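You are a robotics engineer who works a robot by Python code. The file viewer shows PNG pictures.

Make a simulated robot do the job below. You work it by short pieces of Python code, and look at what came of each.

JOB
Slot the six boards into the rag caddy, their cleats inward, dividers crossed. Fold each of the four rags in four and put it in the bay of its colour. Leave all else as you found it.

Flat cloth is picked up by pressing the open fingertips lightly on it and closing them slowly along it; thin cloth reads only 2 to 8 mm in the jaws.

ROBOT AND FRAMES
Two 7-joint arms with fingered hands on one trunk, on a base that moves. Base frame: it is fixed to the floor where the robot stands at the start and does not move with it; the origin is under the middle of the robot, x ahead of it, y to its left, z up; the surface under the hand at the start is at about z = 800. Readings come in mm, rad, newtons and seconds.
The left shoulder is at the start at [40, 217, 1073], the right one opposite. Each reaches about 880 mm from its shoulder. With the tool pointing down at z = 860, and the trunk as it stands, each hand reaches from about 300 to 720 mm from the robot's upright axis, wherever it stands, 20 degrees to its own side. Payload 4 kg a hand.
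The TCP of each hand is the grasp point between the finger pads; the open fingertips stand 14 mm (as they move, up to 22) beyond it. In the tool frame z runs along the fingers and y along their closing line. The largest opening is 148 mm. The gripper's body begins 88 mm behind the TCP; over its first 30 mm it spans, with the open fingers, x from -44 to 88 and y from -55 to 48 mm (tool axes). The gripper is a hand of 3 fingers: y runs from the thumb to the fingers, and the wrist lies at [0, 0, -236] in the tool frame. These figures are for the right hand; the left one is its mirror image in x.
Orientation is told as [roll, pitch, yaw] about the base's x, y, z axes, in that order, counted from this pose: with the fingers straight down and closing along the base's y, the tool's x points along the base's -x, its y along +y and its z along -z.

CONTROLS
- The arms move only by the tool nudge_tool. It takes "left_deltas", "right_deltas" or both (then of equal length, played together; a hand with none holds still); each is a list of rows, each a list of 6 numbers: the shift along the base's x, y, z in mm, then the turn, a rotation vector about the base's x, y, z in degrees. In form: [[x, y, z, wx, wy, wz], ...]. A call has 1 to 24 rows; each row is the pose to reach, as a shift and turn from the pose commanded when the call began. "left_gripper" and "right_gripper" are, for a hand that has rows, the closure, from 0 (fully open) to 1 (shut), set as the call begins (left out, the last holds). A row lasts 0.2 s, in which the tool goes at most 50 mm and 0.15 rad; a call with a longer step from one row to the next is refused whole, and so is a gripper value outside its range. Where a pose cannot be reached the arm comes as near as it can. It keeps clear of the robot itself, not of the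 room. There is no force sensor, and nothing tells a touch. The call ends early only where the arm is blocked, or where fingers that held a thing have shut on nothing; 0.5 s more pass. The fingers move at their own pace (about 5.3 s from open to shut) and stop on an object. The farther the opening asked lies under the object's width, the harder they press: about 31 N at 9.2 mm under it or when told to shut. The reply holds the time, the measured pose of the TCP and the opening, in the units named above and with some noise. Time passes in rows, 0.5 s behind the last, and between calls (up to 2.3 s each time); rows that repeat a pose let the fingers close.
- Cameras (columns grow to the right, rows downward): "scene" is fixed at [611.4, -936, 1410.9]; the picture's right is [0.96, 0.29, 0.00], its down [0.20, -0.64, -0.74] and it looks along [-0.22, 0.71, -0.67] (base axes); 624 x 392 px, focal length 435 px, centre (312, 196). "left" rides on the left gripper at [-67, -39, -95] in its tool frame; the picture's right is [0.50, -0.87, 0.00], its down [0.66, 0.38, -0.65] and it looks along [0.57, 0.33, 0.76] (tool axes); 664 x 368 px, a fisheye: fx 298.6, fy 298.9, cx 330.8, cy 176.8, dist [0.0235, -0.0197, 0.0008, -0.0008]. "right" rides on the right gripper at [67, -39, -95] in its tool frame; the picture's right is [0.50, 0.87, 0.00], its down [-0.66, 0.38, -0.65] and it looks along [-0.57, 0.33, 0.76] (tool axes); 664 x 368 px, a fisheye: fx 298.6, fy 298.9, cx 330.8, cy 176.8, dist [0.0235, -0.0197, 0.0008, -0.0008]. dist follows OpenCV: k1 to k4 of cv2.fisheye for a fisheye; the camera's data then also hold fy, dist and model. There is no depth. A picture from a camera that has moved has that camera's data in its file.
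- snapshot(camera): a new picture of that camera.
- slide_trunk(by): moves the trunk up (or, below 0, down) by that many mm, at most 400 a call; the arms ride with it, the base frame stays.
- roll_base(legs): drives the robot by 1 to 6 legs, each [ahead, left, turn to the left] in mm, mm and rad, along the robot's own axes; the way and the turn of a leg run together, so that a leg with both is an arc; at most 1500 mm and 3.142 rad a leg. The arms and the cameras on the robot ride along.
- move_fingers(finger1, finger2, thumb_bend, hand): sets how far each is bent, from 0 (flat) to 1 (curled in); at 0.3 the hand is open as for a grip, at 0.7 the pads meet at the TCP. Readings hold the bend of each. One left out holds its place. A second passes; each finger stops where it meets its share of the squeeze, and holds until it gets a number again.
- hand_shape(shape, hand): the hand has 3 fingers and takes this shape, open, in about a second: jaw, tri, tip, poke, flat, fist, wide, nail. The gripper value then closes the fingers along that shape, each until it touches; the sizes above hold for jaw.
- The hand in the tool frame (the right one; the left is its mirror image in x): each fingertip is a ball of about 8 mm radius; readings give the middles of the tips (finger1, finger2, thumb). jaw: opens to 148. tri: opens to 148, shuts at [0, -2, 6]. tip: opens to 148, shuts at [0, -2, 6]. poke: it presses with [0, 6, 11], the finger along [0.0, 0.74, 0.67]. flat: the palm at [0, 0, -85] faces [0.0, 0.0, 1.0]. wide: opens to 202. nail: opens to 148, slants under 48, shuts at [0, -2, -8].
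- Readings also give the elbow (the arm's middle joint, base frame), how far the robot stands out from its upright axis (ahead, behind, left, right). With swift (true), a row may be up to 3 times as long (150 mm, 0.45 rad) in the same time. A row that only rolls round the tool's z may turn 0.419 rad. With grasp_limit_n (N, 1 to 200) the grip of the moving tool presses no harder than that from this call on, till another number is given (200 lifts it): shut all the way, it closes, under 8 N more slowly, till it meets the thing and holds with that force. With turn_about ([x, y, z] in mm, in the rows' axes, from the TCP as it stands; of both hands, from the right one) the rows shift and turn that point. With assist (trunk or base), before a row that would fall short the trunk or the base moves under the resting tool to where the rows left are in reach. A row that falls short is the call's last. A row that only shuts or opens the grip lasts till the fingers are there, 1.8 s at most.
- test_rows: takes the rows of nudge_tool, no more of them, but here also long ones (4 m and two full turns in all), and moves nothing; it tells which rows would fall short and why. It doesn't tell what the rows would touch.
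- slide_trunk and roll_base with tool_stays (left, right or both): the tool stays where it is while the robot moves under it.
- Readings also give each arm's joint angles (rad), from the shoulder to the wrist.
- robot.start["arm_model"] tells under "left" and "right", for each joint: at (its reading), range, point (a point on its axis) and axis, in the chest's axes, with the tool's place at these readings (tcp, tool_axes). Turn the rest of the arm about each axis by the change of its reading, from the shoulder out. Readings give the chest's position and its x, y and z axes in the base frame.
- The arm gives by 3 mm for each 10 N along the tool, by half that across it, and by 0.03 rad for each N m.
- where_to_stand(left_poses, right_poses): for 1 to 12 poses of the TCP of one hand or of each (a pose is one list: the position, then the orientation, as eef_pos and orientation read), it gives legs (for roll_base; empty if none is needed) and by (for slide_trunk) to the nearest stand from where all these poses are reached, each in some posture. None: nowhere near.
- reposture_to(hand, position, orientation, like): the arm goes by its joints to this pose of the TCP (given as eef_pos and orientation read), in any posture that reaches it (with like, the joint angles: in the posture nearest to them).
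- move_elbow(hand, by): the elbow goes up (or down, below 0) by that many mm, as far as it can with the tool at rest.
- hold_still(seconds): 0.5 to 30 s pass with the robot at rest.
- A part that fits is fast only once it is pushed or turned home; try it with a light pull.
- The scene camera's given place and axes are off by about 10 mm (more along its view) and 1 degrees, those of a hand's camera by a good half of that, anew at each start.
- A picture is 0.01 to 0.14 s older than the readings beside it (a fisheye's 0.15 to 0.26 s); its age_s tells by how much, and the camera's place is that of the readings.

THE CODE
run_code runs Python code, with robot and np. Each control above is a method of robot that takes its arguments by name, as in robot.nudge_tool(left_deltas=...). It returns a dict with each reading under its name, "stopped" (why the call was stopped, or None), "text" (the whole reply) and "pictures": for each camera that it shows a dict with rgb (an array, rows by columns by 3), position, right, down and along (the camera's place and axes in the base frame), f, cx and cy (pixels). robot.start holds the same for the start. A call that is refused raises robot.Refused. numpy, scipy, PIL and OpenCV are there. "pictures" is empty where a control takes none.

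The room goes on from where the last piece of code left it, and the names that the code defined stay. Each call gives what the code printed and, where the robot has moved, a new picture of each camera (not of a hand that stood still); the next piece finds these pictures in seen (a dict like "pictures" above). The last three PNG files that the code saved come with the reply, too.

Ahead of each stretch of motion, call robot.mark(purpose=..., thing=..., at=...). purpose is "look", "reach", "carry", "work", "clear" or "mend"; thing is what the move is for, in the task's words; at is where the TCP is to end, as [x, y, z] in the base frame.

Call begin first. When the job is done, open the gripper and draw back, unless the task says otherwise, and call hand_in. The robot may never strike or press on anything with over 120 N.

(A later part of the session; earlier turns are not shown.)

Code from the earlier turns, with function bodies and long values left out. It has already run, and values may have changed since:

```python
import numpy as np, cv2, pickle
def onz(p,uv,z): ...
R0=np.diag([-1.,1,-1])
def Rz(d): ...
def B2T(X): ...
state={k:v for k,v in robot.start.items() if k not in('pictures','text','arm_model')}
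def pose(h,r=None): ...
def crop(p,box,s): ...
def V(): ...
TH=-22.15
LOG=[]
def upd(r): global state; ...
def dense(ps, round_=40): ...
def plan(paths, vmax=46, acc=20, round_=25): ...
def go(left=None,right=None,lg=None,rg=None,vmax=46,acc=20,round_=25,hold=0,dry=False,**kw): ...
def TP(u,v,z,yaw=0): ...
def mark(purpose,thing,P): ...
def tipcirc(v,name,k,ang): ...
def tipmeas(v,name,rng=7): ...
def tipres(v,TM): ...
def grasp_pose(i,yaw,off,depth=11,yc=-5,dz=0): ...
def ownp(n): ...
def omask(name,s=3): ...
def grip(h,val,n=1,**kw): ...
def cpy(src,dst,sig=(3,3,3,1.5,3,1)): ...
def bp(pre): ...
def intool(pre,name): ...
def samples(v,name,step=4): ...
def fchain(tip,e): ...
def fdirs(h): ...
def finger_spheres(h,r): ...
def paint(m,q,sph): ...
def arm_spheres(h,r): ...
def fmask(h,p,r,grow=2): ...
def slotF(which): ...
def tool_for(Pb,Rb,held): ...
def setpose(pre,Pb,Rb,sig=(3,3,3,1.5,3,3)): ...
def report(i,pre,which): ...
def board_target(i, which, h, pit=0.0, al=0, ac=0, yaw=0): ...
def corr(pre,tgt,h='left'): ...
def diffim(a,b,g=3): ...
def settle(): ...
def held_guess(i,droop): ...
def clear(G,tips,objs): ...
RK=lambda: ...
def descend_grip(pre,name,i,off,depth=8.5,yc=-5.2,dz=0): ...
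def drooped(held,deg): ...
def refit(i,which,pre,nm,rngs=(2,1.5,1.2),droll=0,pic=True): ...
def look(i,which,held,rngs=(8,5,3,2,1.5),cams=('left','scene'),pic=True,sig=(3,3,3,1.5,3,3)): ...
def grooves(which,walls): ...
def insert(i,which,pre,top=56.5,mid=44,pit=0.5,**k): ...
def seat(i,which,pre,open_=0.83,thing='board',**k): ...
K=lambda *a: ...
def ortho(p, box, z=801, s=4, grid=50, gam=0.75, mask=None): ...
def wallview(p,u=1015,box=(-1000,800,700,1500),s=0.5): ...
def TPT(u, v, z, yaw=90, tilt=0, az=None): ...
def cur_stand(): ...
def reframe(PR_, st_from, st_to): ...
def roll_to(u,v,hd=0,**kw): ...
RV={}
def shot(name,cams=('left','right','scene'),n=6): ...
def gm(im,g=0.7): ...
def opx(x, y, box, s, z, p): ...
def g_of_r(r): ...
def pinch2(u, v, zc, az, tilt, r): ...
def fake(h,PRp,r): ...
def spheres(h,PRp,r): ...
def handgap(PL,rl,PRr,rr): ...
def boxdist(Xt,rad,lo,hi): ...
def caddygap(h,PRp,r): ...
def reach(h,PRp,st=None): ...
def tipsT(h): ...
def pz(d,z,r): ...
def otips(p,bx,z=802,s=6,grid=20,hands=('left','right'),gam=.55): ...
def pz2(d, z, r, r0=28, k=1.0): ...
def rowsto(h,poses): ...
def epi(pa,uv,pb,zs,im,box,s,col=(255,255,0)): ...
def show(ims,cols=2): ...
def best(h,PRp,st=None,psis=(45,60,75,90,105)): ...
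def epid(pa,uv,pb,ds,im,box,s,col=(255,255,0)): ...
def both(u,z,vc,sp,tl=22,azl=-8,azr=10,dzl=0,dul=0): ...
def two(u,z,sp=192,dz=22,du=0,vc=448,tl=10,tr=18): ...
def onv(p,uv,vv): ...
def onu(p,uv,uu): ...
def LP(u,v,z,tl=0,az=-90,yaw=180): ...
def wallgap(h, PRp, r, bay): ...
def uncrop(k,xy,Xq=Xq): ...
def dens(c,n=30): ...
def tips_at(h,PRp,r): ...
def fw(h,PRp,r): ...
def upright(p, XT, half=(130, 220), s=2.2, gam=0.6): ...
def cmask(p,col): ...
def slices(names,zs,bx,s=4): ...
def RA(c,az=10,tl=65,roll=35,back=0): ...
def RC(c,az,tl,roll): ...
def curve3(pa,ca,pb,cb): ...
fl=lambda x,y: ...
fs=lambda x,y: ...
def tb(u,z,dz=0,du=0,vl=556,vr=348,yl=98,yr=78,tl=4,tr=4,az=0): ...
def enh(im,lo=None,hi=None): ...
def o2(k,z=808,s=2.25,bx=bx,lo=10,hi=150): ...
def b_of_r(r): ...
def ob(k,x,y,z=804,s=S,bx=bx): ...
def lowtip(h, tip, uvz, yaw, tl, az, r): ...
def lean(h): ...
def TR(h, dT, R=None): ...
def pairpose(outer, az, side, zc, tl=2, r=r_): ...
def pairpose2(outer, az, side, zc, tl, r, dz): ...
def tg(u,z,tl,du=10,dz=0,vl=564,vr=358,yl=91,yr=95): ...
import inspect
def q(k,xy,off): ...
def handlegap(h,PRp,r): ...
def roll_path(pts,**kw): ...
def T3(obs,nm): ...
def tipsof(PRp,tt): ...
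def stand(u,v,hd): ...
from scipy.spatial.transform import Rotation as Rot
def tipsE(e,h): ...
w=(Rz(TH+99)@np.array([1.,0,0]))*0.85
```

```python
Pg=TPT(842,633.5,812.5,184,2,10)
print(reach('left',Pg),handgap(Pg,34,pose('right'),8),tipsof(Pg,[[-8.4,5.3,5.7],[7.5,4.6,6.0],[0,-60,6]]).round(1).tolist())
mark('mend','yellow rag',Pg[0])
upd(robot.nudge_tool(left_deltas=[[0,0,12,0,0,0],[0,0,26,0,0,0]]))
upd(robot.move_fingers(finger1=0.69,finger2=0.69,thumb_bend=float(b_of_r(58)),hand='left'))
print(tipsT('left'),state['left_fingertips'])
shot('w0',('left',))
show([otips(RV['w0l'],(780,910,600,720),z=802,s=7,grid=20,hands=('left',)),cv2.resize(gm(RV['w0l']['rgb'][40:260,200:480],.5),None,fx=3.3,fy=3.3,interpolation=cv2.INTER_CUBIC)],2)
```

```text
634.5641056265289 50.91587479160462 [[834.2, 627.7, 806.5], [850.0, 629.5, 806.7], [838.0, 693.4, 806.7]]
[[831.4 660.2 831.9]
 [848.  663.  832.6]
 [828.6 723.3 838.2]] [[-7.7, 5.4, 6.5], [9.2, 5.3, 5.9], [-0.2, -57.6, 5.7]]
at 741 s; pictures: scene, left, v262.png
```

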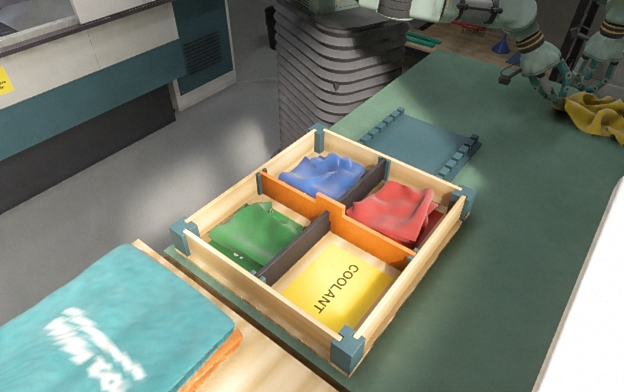

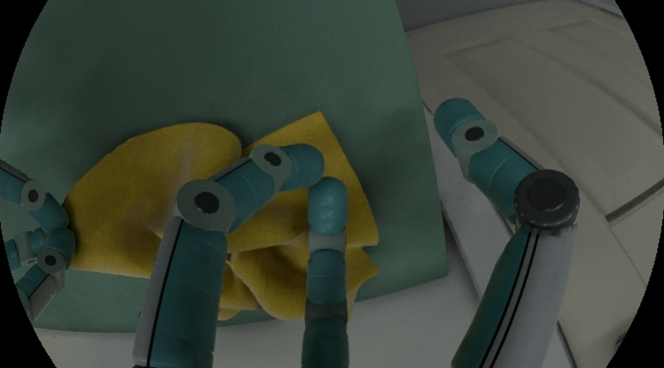

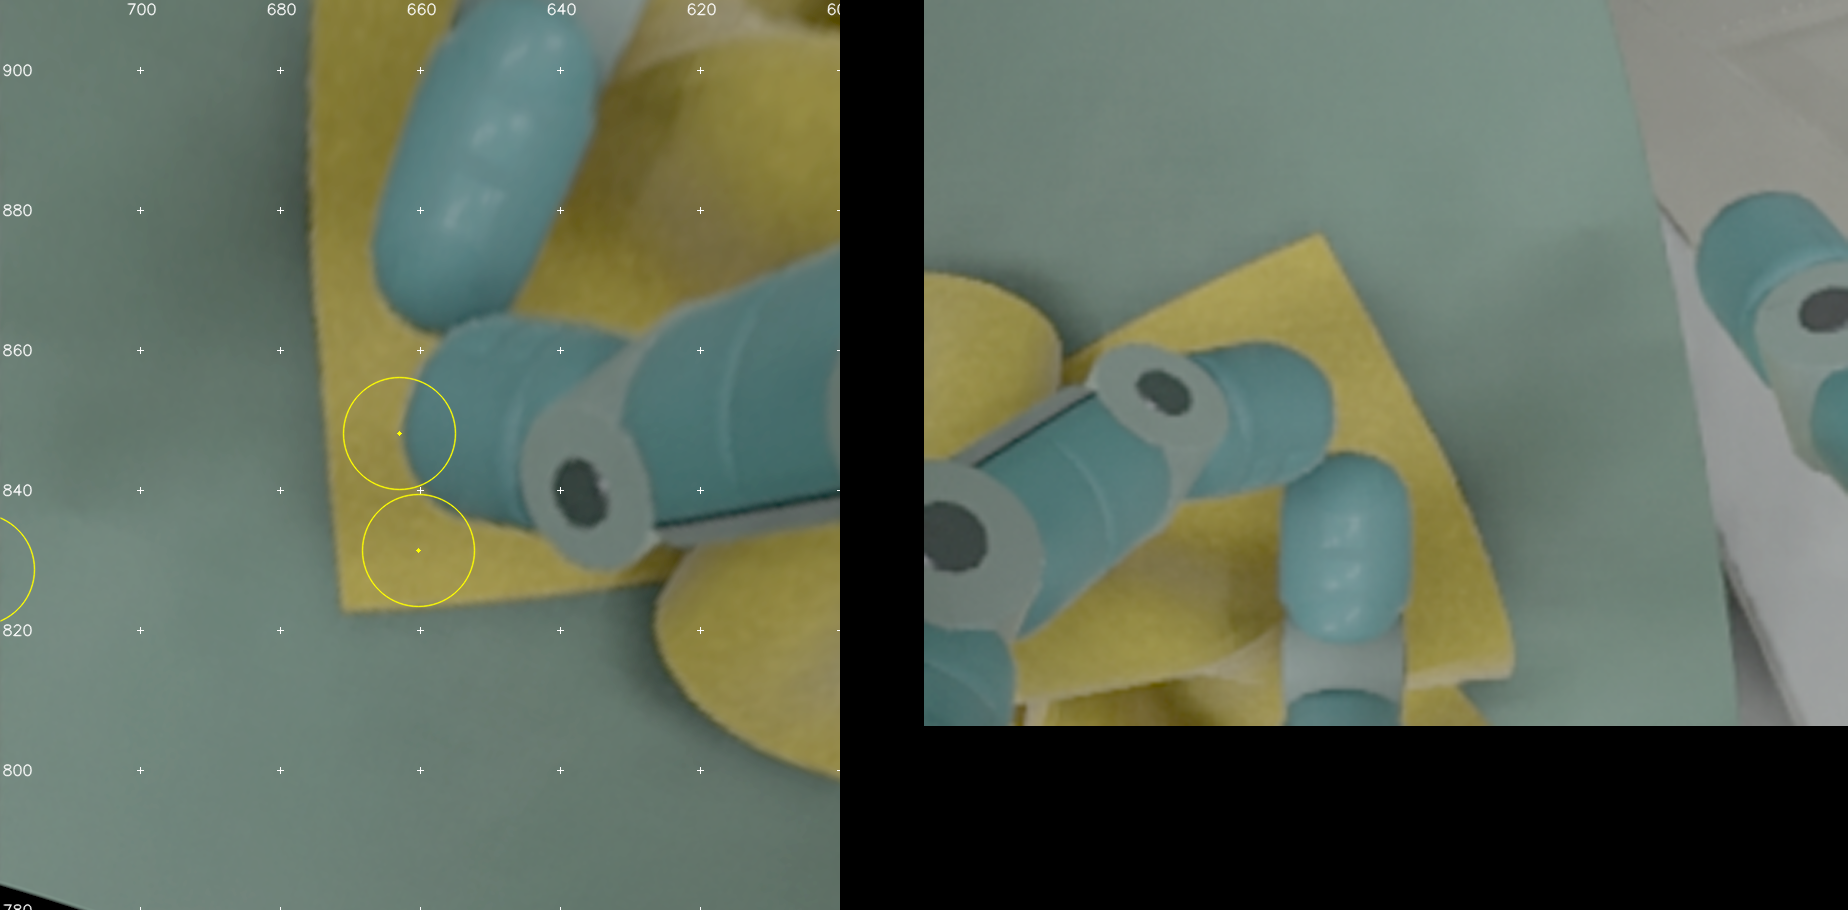

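```python
Pg=TPT(843.5,637,812.3,184,1.2,-20); Pm=TPT(843,640,830,185,1.5,10)
print(reach('left',Pg),handgap(Pg,34,pose('right'),8))
mark('reach','yellow rag',Pg[0])
go(left=[Pm,Pg],vmax=18,acc=10,round_=6,hold=2)
for i in range(1): print(tipsT('left'),state['left_fingertips'],lean('left'))
shot('w1',('left',))
show([otips(RV['w1l'],(780,910,600,720),z=802,s=7,grid=20,hands=('left',)),cv2.resize(gm(RV['w1l']['rgb'][40:260,200:480],.5),None,fx=3.3,fy=3.3,interpolation=cv2.INTER_CUBIC)],2)
```

```text
636.4116975644228 56.15072386466149
left rows 7 T [842.8 636.6 815.3] err [-0.8 -0.1  3. ] [-0.3, 0.11, -0.06] gap 47.0 q [1.61, 0.49, -1.84, 0.59, -1.87, 1.73, 1.58]
[[835.6 632.1 810.2]
 [852.4 631.9 809.7]
 [838.7 694.  808.8]] [[-7.6, 4.0, 5.0], [9.2, 5.3, 5.9], [-0.2, -57.6, 5.7]] [ 1.1 -0.7]
at 742 s; pictures: scene, left, v263.png
```

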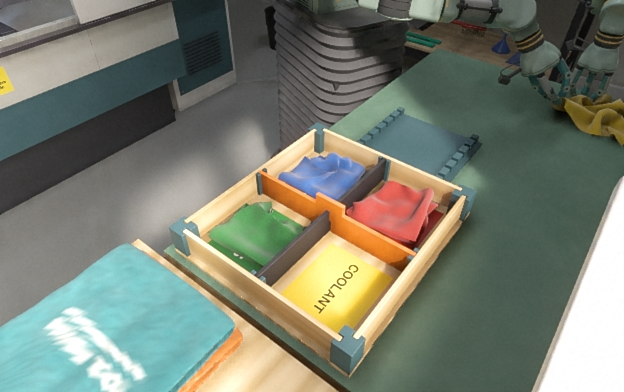

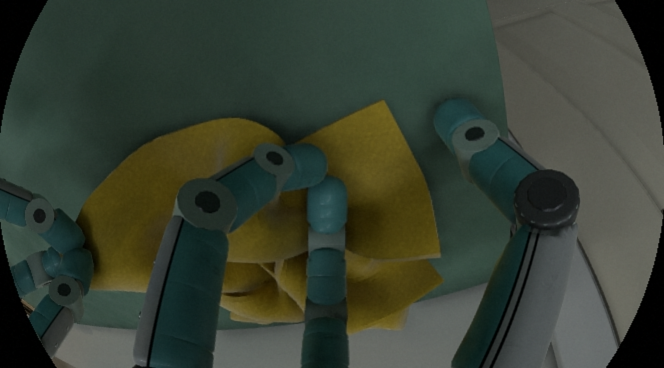

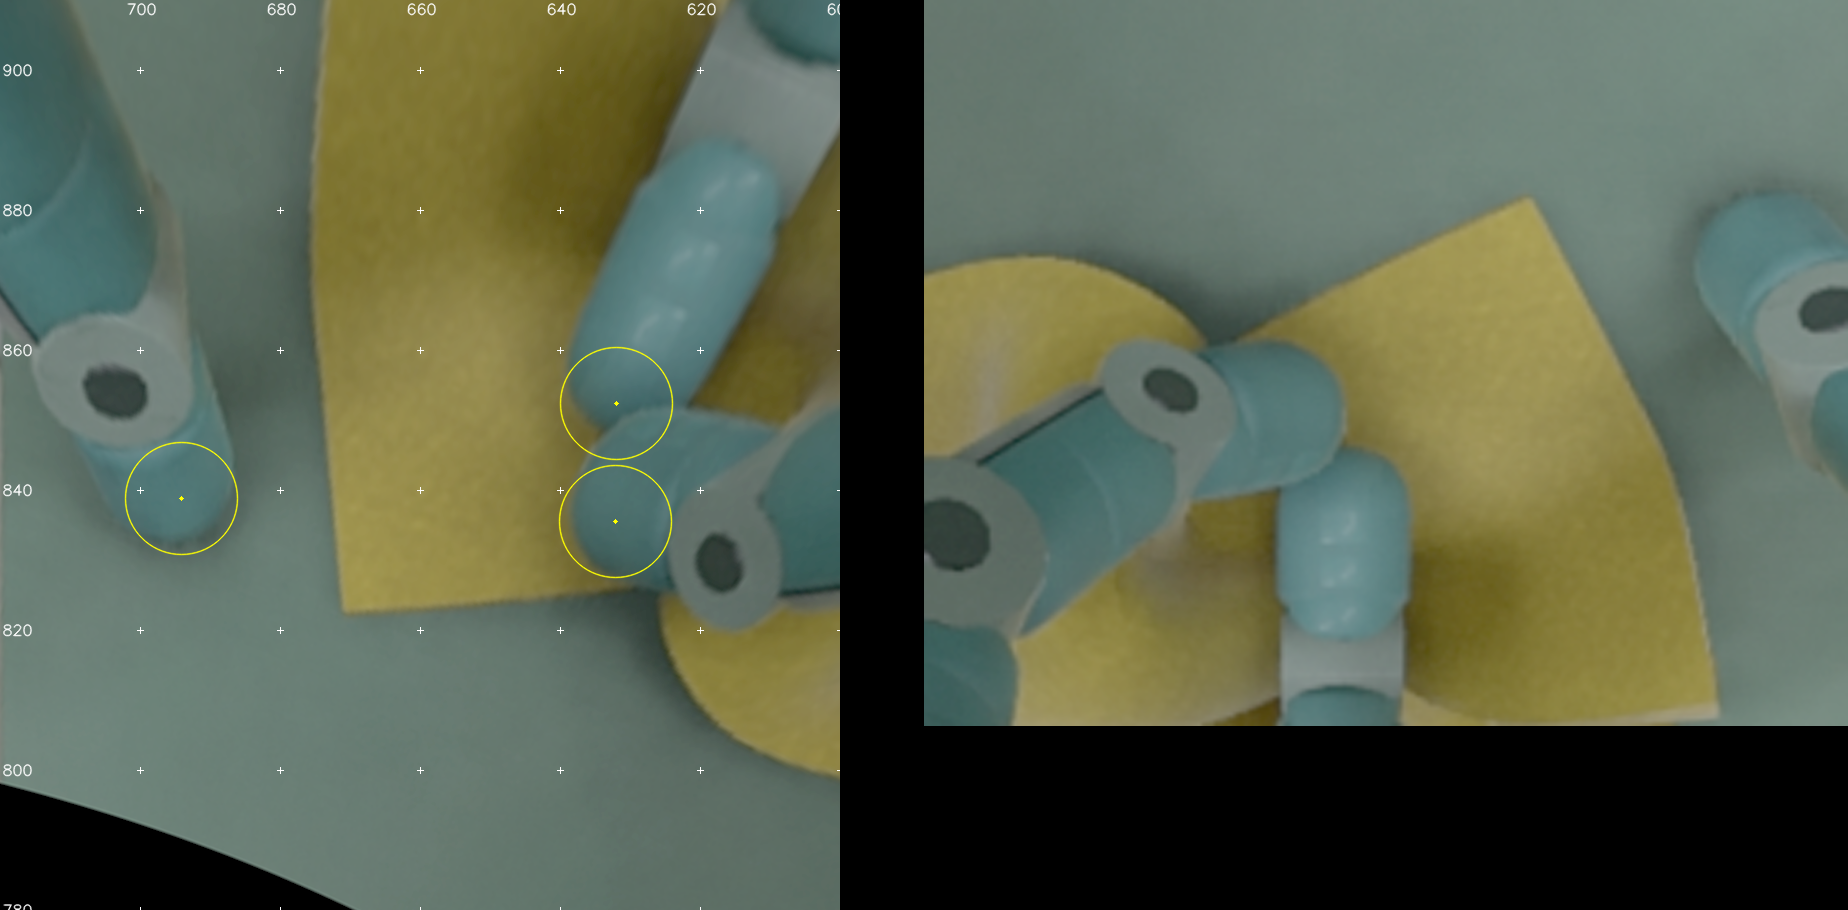

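```python
w=(Rz(TH+4)@np.array([1.,0,0]))*0.9
upd(robot.nudge_tool(left_deltas=[[0,0,0]+w.tolist()]))
print(tipsT('left'),state['left_fingertips'],lean('left'))
mark('work','yellow rag',pose('left')[0])
upd(robot.move_fingers(thumb_bend=float(b_of_r(27)),hand='left'))
print(tipsT('left'),state['left_fingertips'],lean('left'))
shot('w2',('left',))
show([otips(RV['w2l'],(780,910,600,720),z=802,s=7,grid=20,hands=('left',)),cv2.resize(gm(RV['w2l']['rgb'][40:260,200:480],.5),None,fx=3.3,fy=3.3,interpolation=cv2.INTER_CUBIC)],2)
```

```text
[[835.7 631.9 810.2]
 [852.7 633.5 810.4]
 [838.8 693.8 809.7]] [[-7.6, 4.0, 5.0], [9.5, 3.5, 5.0], [-0.2, -57.6, 5.7]] [0.9 0.2]
[[835.7 632.  810.2]
 [851.9 632.2 811.1]
 [840.7 664.8 809.8]] [[-7.6, 4.0, 5.0], [8.6, 4.9, 4.3], [-0.4, -28.4, 5.6]] [1.  0.2]
at 744 s; pictures: scene, left, v264.png
```

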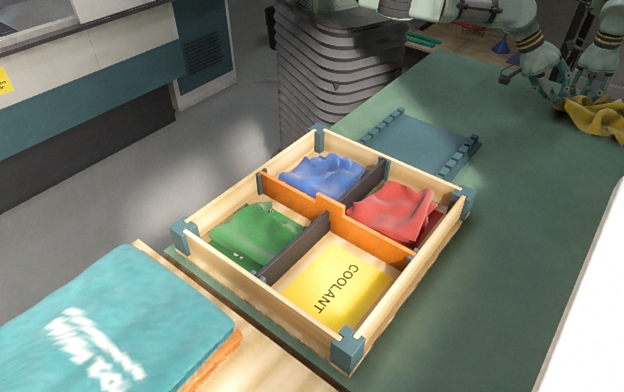

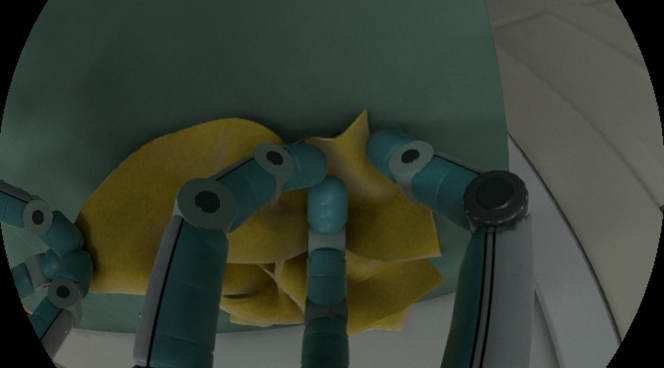

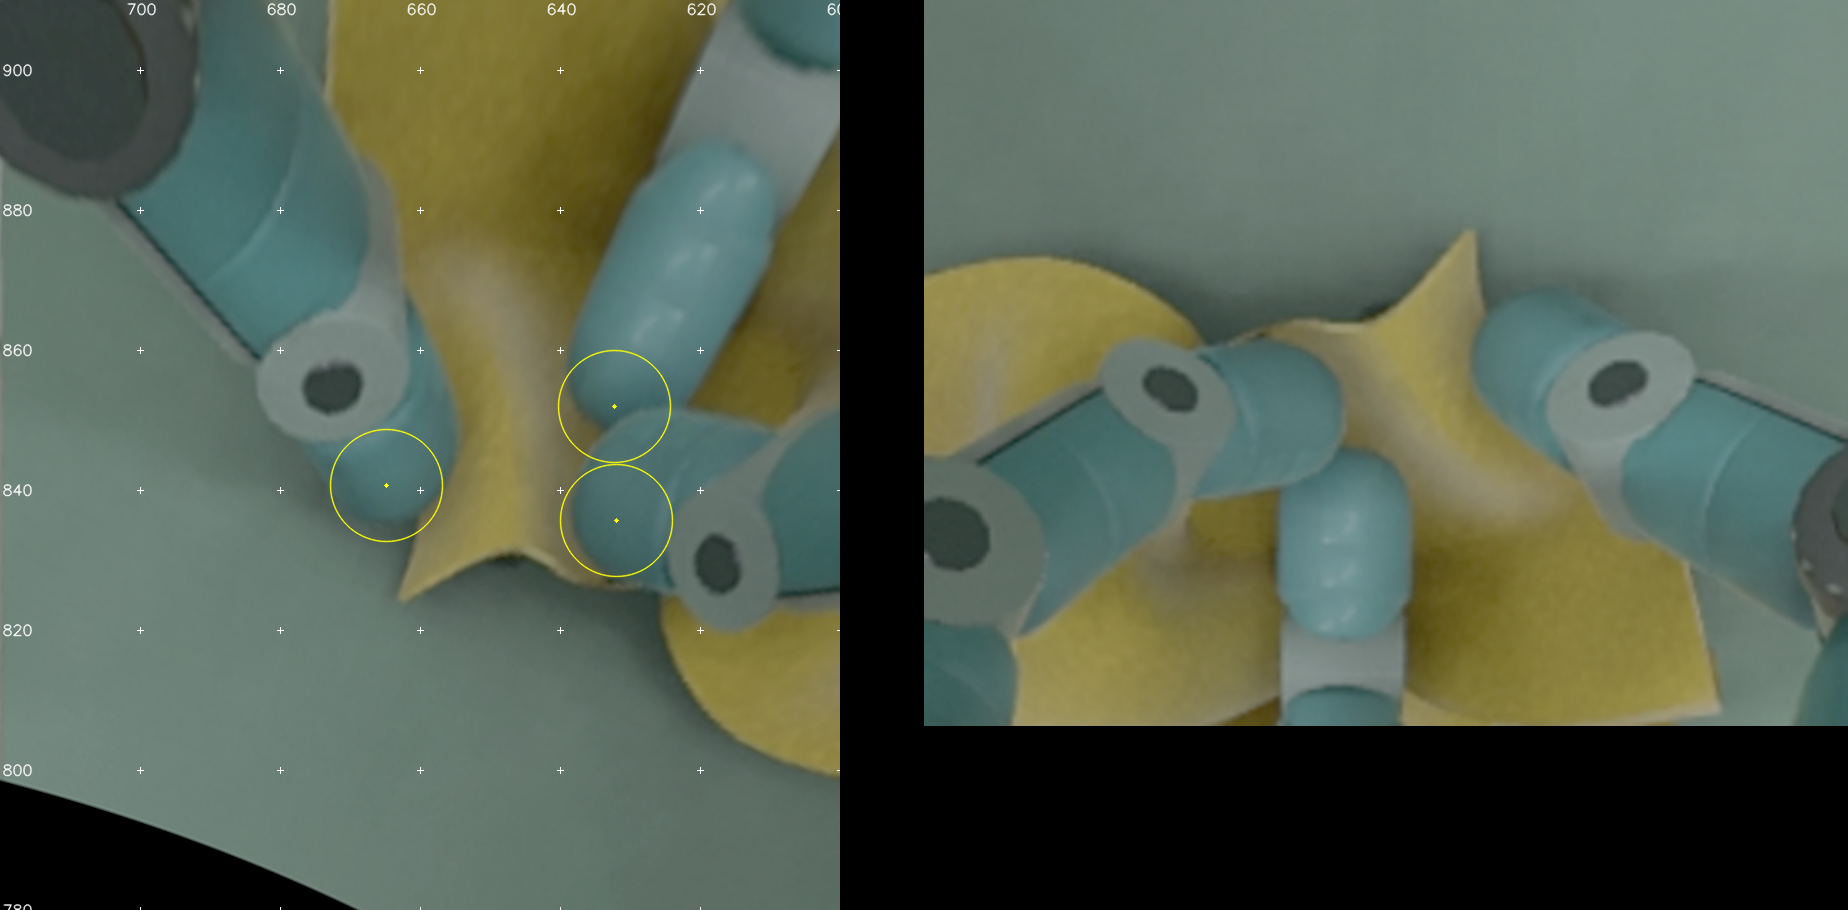

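```python
upd(robot.move_fingers(thumb_bend=0.70,hand='left'))
print(tipsT('left'),state['left_fingertips'],state['left_finger_gap'])
shot('w3',('left',))
upd(robot.move_fingers(thumb_bend=0.73,finger1=0.73,finger2=0.73,hand='left'))
print(tipsT('left'),state['left_fingertips'],state['left_finger_gap'])
shot('w4',('left',))
show([cv2.resize(gm(RV[k]['rgb'][80:230,230:430],.5),None,fx=4.6,fy=4.6,interpolation=cv2.INTER_CUBIC) for k in ('w3l','w4l')],2)
```

```text
[[837.5 627.8 809.7]
 [855.1 629.4 809.9]
 [844.  643.2 810.6]] [[-7.5, 9.0, 6.1], [10.2, 8.6, 6.3], [0.0, -5.9, 5.4]] 1.4
[[838.2 628.5 810.7]
 [854.  630.  809.8]
 [843.  644.  810.9]] [[-6.3, 7.1, 4.9], [9.6, 6.7, 6.1], [-0.4, -8.0, 4.8]] 1.2
at 747 s; pictures: scene, left, v265.png
```

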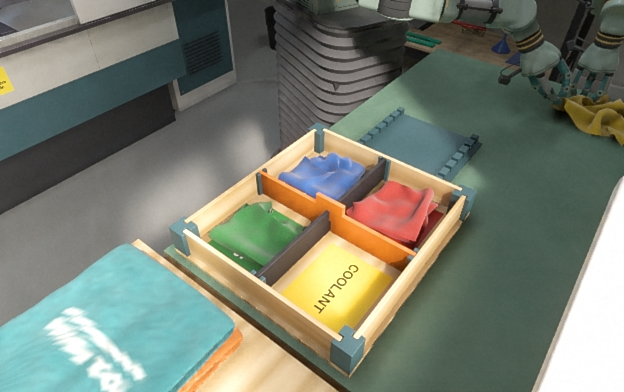

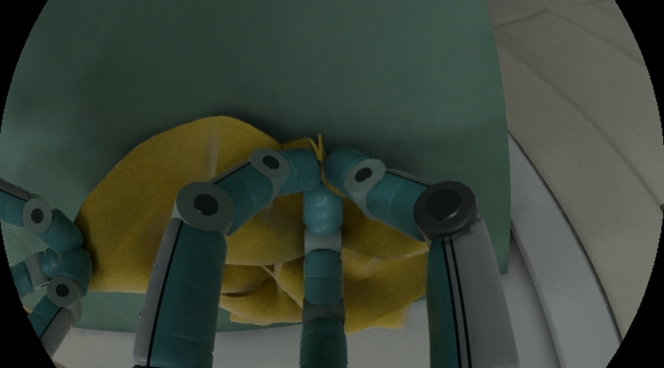

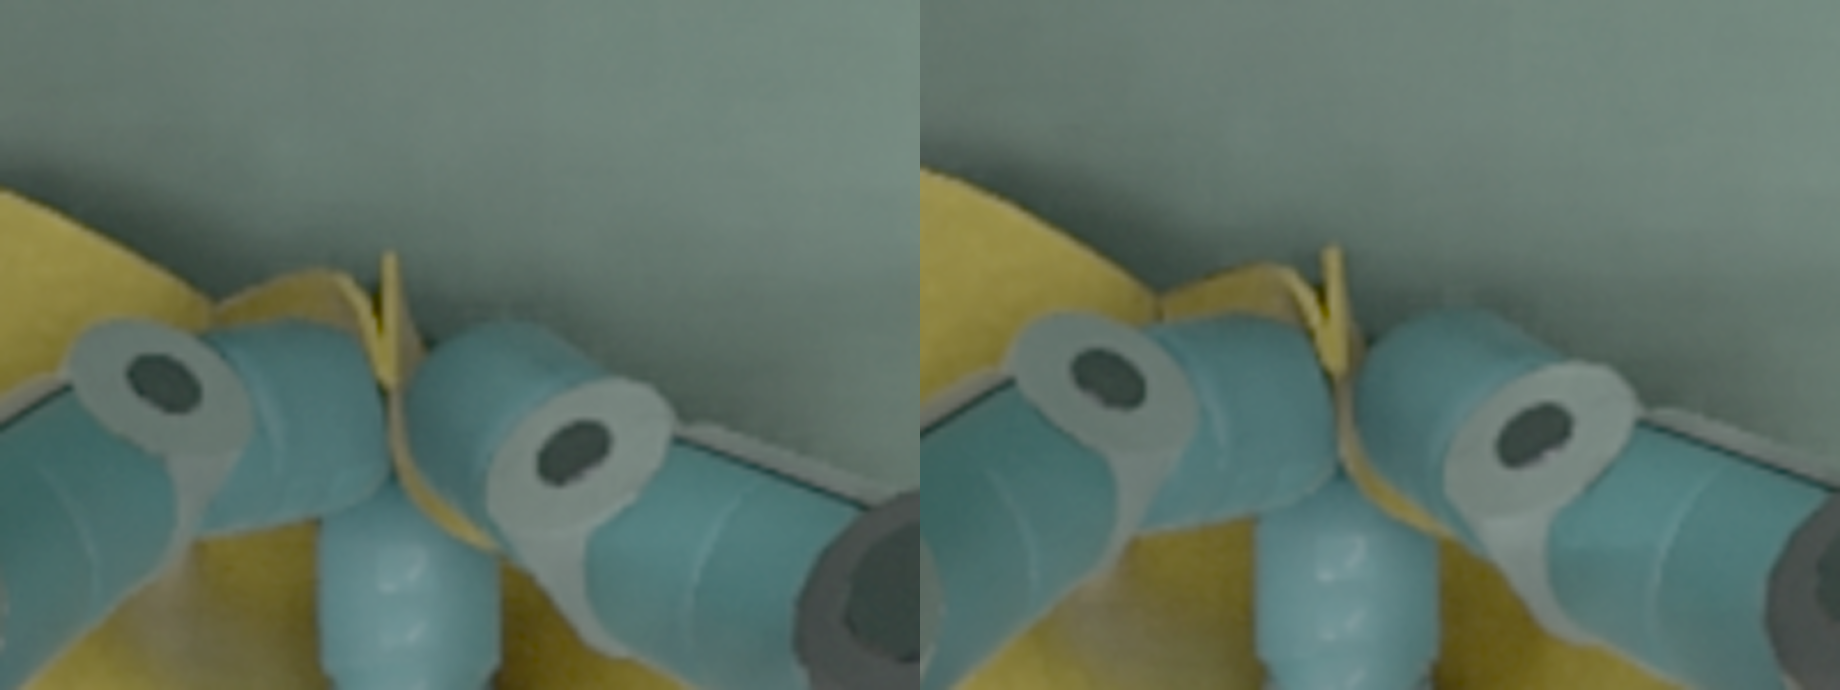

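```python
def HP(u,v,z,yaw,lu,lv): # lean lu toward +u, lv toward +v (degrees)
    return TPT(u,v,z,yaw,float(np.hypot(lu,lv)),float(np.degrees(np.arctan2(lv,lu))))
WL=[HP(835,636,845,184,4,-2),HP(790,625,915,182,10,-5),HP(740,605,1000,180,14,-6)]
WR=[HP(792,500,870,10,38,8),HP(772,475,922,6,31,8),HP(740,440,1000,2,27,7)]
for a,b in zip(WL,WR): print(round(reach('left',a)),round(reach('right',b)),round(handgap(a,8,b,8)),round(np.linalg.norm(a[0]-b[0])))
t=go(left=WL,right=WR,dry=True)
if 'every row' in t:
    mark('carry','yellow rag',WL[-1][0])
    go(left=WL,right=WR,vmax=24,acc=8,round_=15,hold=2)
    print(state['left_fingertips'],state['left_finger_gap'],state['right_fingertips'],state['right_finger_gap'])
    shot('w5')
    show([gm(RV['w5l']['rgb'],.55),gm(RV['w5r']['rgb'],.55),crop(RV['w5s'],(470,0,624,150),4)],2)
```

```text
616 617 68 145
552 618 88 151
510 609 96 165
7 rows; every row is in reach
left fingertips at the last pose, as now bent (base frame): [[906.0, 278.0, 991.0], [920.0, 272.0, 994.0], [918.0, 289.0, 991.0]]
right fingertips at the last pose, as now bent (base frame): [[850.0, 137.0, 994.0], [860.0, 133.0, 999.0], [851.0, 122.0, 992.0]]
left rows 13 T [739.4 606.  996.6] err [-0.2  1.2 -3.4] [0.3, 0.18, -0.13] gap 1.0 q [2.04, 0.81, -1.81, 1.54, -1.98, 1.79, 2.11]
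right rows 13 T [738.6 438.7 999.6] err [-1.8 -0.7 -0.4] [-0.08, -0.01, -0.02] gap 0.7 q [1.88, -0.12, -1.66, 0.91, -1.86, 1.44, 1.79]
[[-6.6, 5.9, 5.0], [8.0, 6.9, 6.3], [-0.4, -8.0, 4.8]] 1.0 [[5.3, 7.4, 4.7], [-7.0, 7.9, 5.6], [-0.5, -5.8, 7.6]] 0.7
at 750 s; pictures: scene, right, left, v266.png
```

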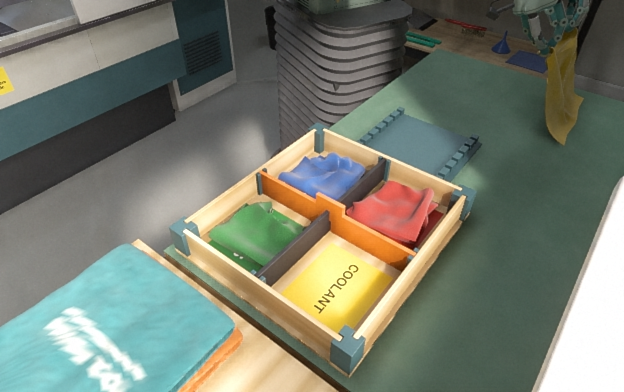

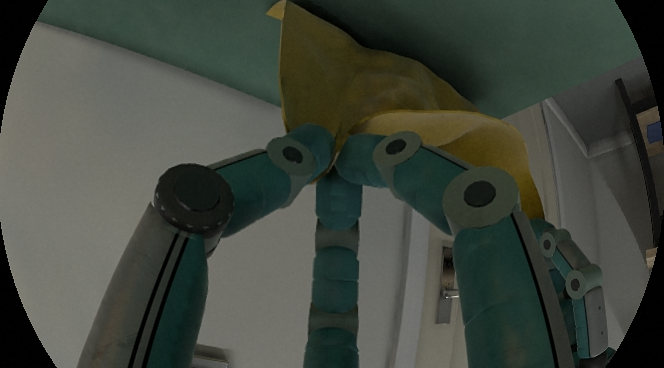

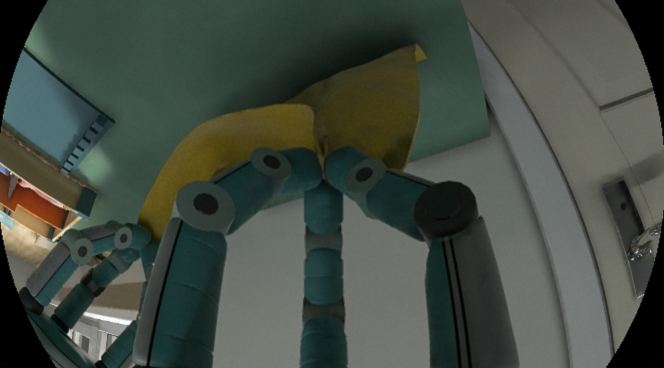

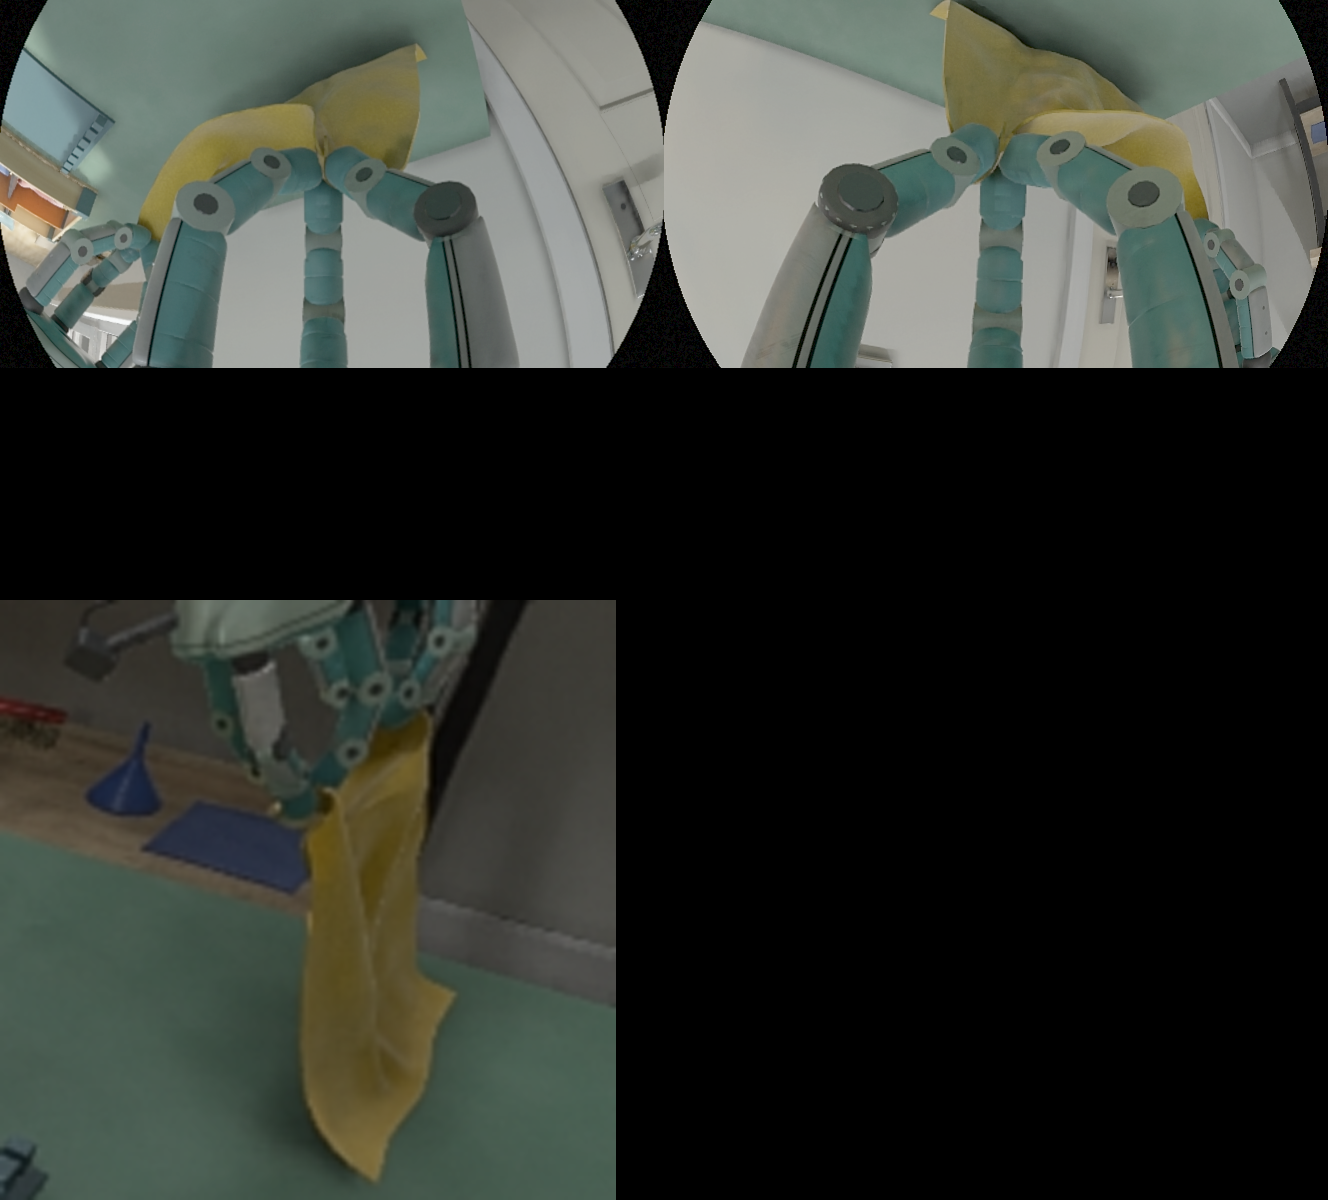

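```python
print(B2T(onz(RV['w5l'],(427,58),801)),B2T(onz(RV['w5r'],(266,15),801)),B2T(onz(RV['w5s'],(470+377/4,(1181-600)/4),801)),B2T(onz(RV['w5s'],(470+456/4,(993-600)/4),801)))
a,bka=upright(RV['w5l'],(730,522,960),half=(150,110),s=3,gam=.5); b,bkb=upright(RV['w5r'],(730,522,960),half=(150,110),s=3,gam=.5)
show([a,b],2)
```

```text
[[848.  668.6 801. ]] [[867.4 401.4 801. ]] [[866.1 400.8 801. ]] [[847.1 669.2 801. ]]
at 750 s; pictures: v267.png
```

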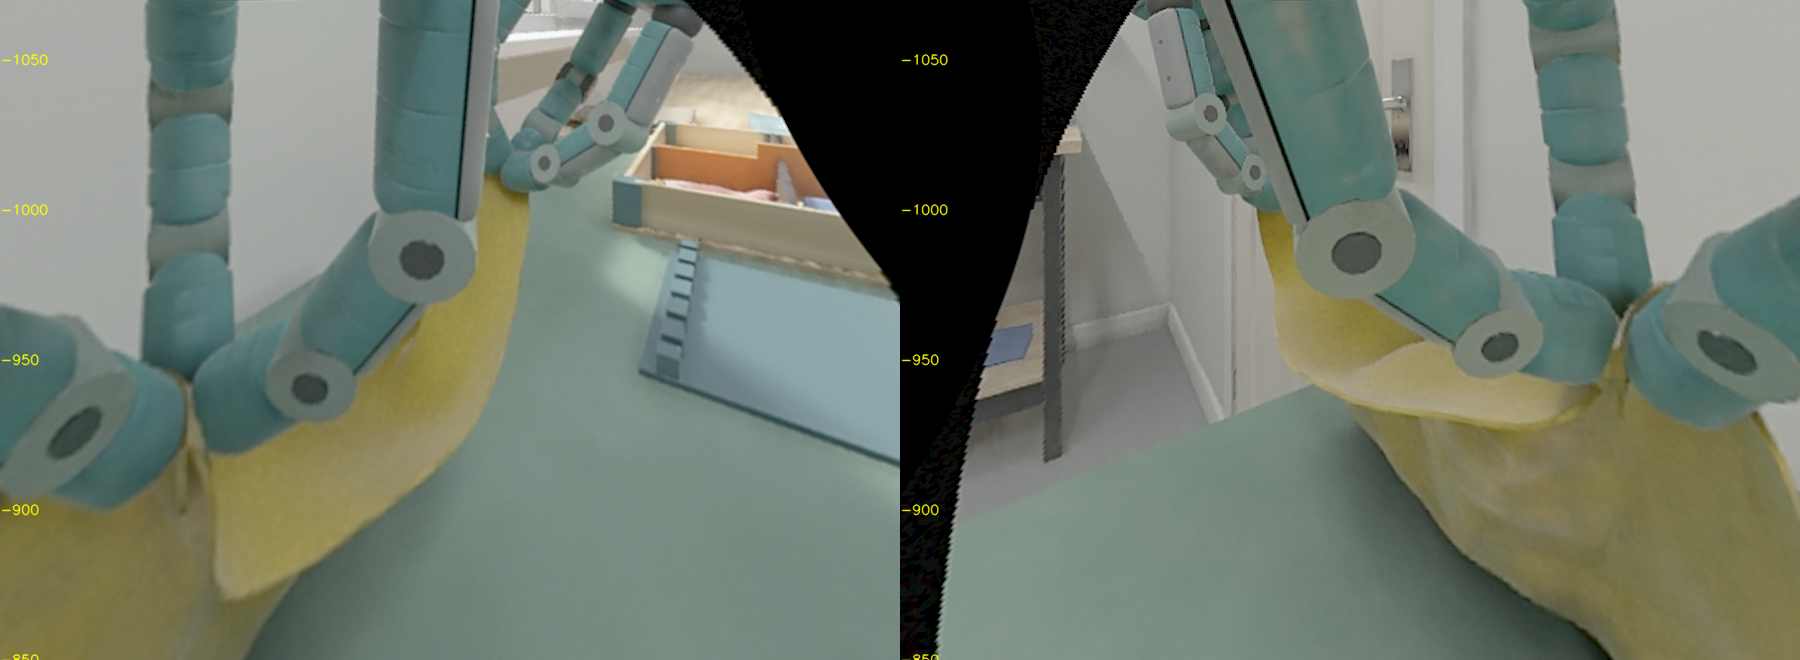

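```python
def ty(u,z,lu,sp=198,vc=510,lr=None,du=0,dz=0): return HP(u+du,vc+sp/2,z+dz,180,lu,-6),HP(u,vc-sp/2,z,0,lu if lr is None else lr,6)
W=[ty(690,1050,12,185,518,22),ty(600,1085,10,196,512,14),ty(497,1088,10,198,510,10)]
WL=[w[0] for w in W]; WR=[w[1] for w in W]
for a,b in W: print(round(reach('left',a)),round(reach('right',b)),round(handgap(a,8,b,8)))
t=go(left=WL,right=WR,dry=True)
if 'every row' in t:
    mark('carry','yellow rag',WL[-1][0])
    go(left=WL,right=WR,vmax=30,acc=8,round_=25,hold=3)
    print(state['left_fingertips'],state['left_finger_gap'],state['right_fingertips'],state['right_finger_gap'])
    shot('w6')
    show([gm(RV['w6l']['rgb'],.55),gm(RV['w6r']['rgb'],.55),crop(RV['w6s'],(390,0,544,130),4)],2)
```

```text
490 594 114
439 556 124
365 483 126
8 rows; every row is in reach
left fingertips at the last pose, as now bent (base frame): [[682.0, 373.0, 1083.0], [696.0, 366.0, 1084.0], [694.0, 383.0, 1082.0]]
right fingertips at the last pose, as now bent (base frame): [[614.0, 203.0, 1083.0], [625.0, 198.0, 1085.0], [614.0, 188.0, 1080.0]]
left rows 15 T [ 497.   609.6 1087.9] err [ 0.3  0.5 -0.1] [0.07, -0.26, 0.24] gap 1.0 q [2.33, 0.88, -1.57, 2.17, -1.74, 2.08, 2.59]
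right rows 15 T [ 495.8  411.  1088. ] err [-1.1  0.4  0. ] [0.14, 0.02, -0.1] gap 0.7 q [2.16, 0.26, -1.54, 1.67, -1.66, 1.82, 2.07]
[[-6.6, 5.9, 5.0], [8.0, 6.9, 6.3], [-0.4, -8.0, 4.8]] 1.0 [[5.3, 7.4, 4.7], [-7.0, 7.9, 5.6], [-0.5, -5.8, 7.6]] 0.7
at 754 s; pictures: scene, right, left, v268.png
```

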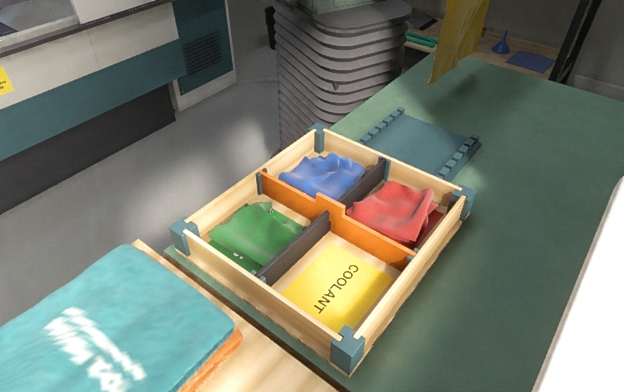

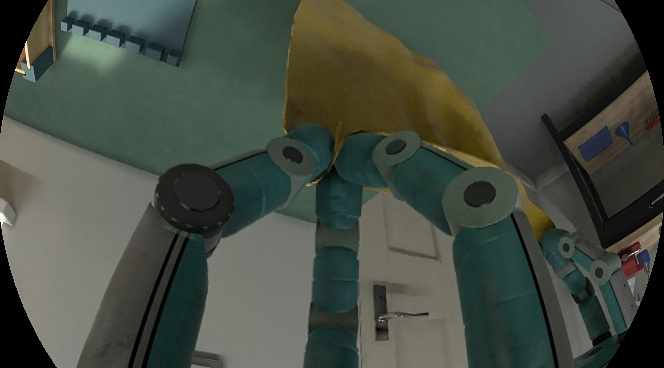

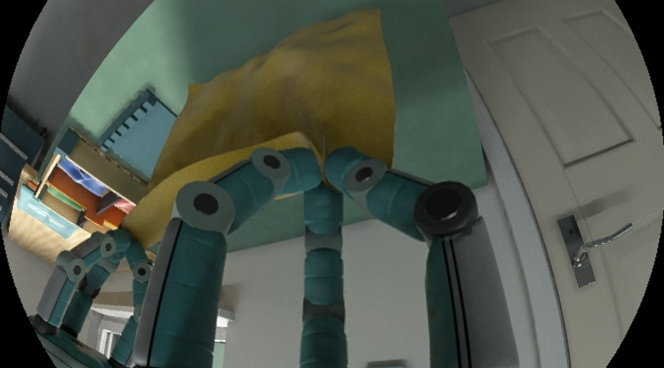

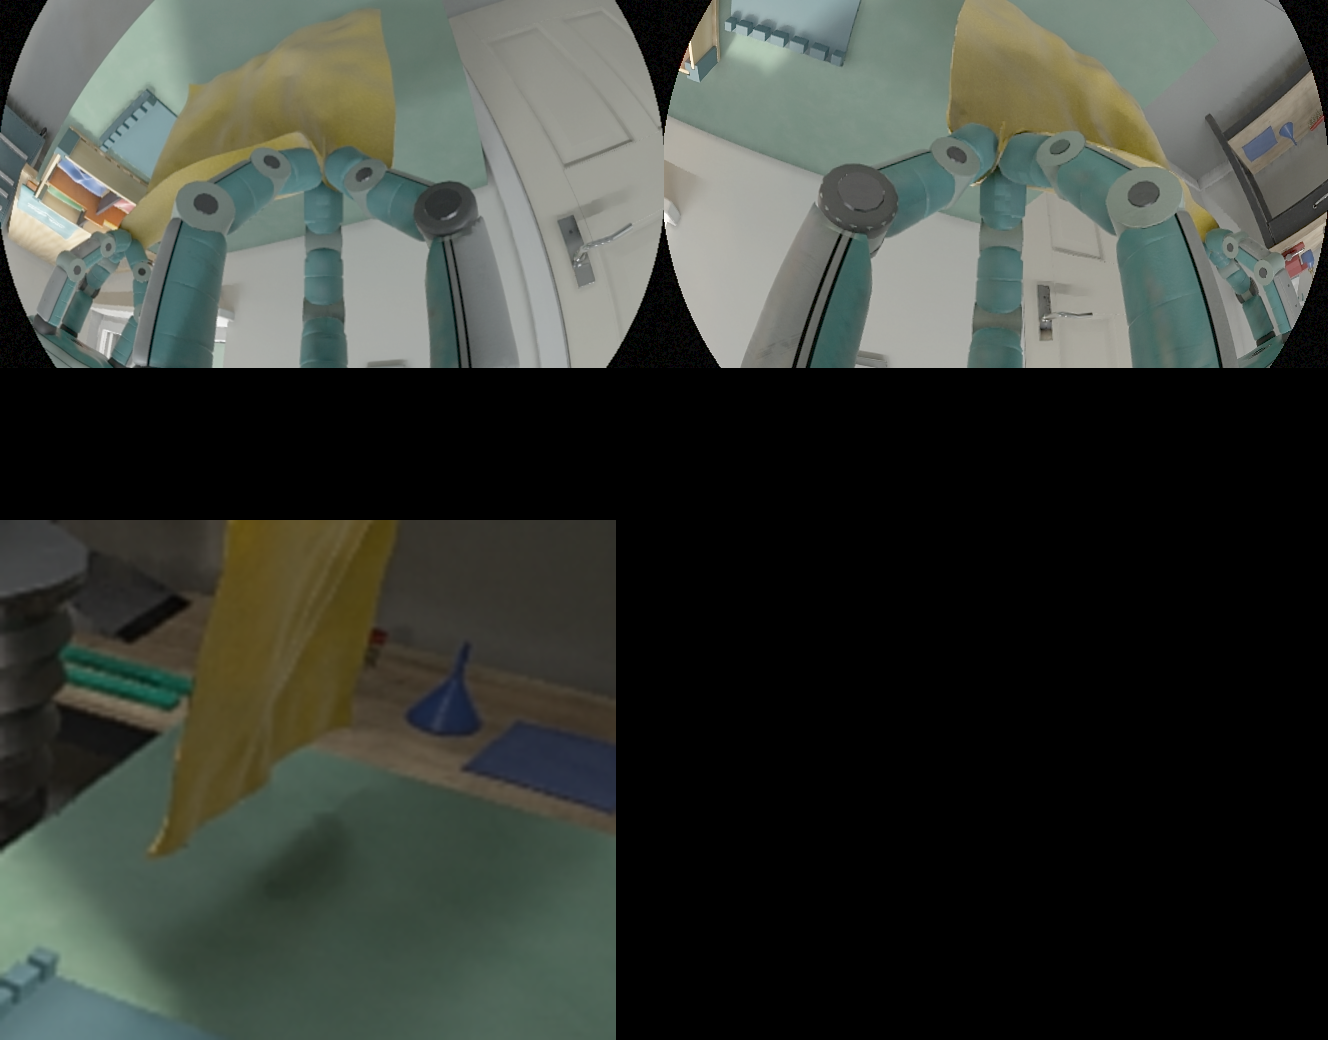

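```python
shot('w6')
T3([(RV['w6l'],(378,9)),(RV['w6s'],(390+352/4,(727-520)/4))],'left low')
T3([(RV['w6l'],(190,85)),(RV['w6s'],(390+148/4,(855-520)/4))],'right low')
show([crop(RV['w6l'],(150,0,420,200),3.4),crop(RV['w6s'],(410,0,510,100),6.8)],2)
```

```text
left low [534.3 645.8 855.3] [1.0, 0.4]
right low [501.2 389.2 845.9] [0.5, 0.3]
at 754 s; pictures: v269.png
```

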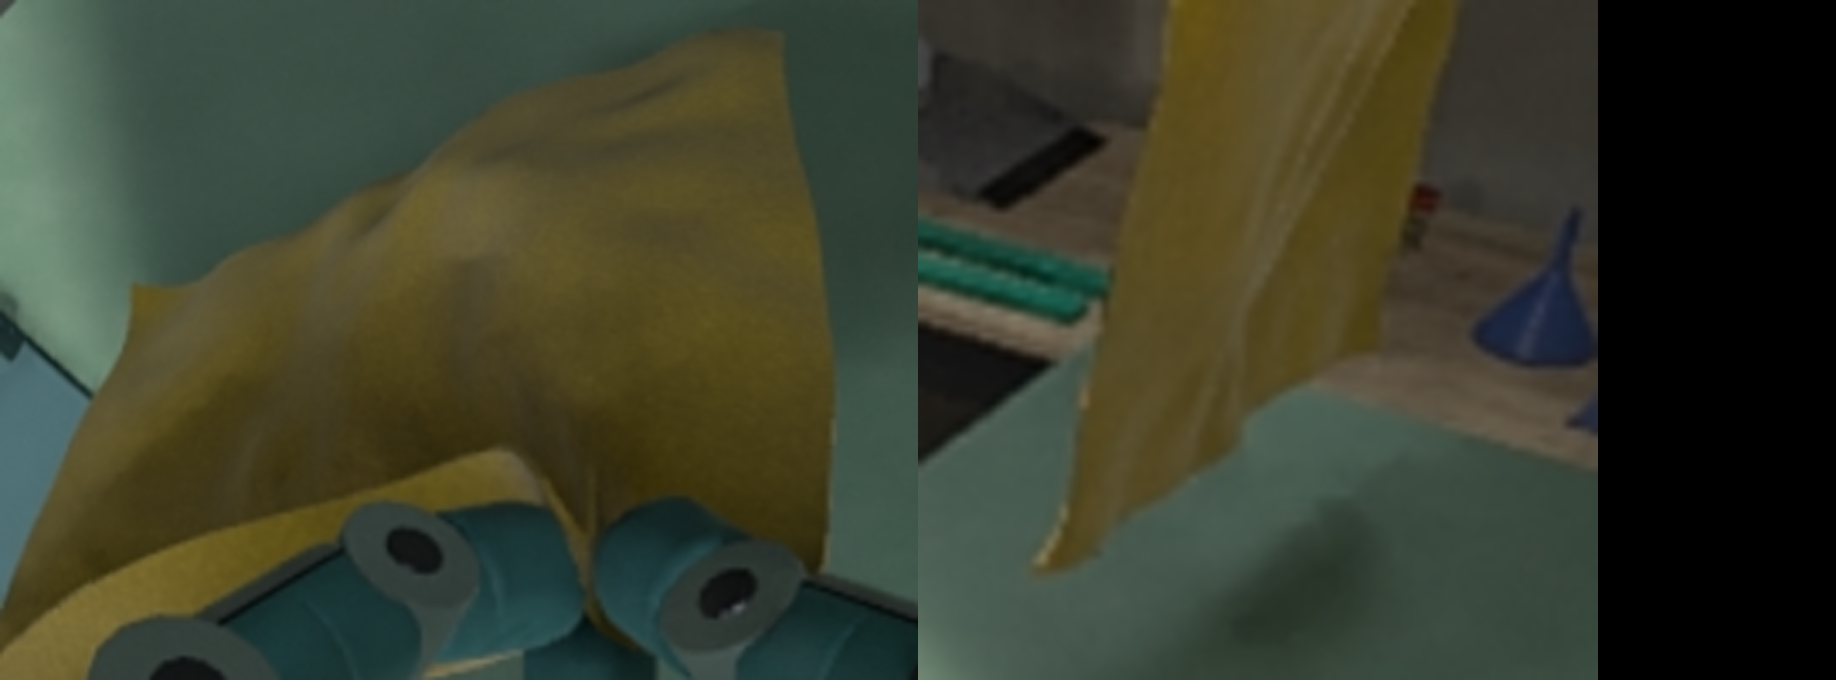

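```python
W=[ty(478,1064,8,199,dz=-5),ty(494,1040,6,200,dz=-6),ty(584,1020,3,200,lr=6,dz=-6),ty(684,955,2,200,lr=12,dz=-4),ty(724,902,2,200,lr=15,du=-4)]
WL=[w[0] for w in W]; WR=[w[1] for w in W]
for a,b in W: print(round(reach('left',a)),round(reach('right',b)),round(handgap(a,8,b,8)))
t=go(left=WL,right=WR,dry=True)
if 'every row' in t:
    mark('work','yellow rag',WL[-1][0])
    go(left=WL,right=WR,vmax=26,acc=8,round_=15,hold=2)
    print(state['left_finger_gap'],state['right_finger_gap'])
    shot('w7')
    bw=(460,780,340,690)
    show([o2('w7s',z=802,s=2.6,bx=bw,hi=190),o2('w7l',z=802,s=2.6,bx=bw,hi=190),o2('w7r',z=802,s=2.6,bx=bw,hi=190),crop(RV['w7s'],(410,0,580,140),5.3)],2)
```

```text
338 462 127
341 473 128
416 549 128
492 604 129
518 624 129
9 rows; every row is in reach
left fingertips at the last pose, as now bent (base frame): [[888.0, 290.0, 898.0], [902.0, 283.0, 897.0], [900.0, 300.0, 896.0]]
right fingertips at the last pose, as now bent (base frame): [[826.0, 116.0, 897.0], [837.0, 111.0, 900.0], [826.0, 101.0, 894.0]]
left rows 18 T [720.3 609.7 902.4] err [ 0.1 -0.4  0.4] [-0.28, 0.1, -0.06] gap 1.0 q [1.85, 0.82, -1.81, 1.51, -1.89, 1.73, 2.09]
right rows 18 T [724.9 409.3 901.8] err [ 0.5 -1.  -0.2] [-0.13, 0.01, 0.01] gap 0.7 q [1.74, -0.16, -1.74, 0.76, -1.79, 1.52, 1.64]
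1.0 0.7
at 758 s; pictures: scene, right, left, v270.png
```

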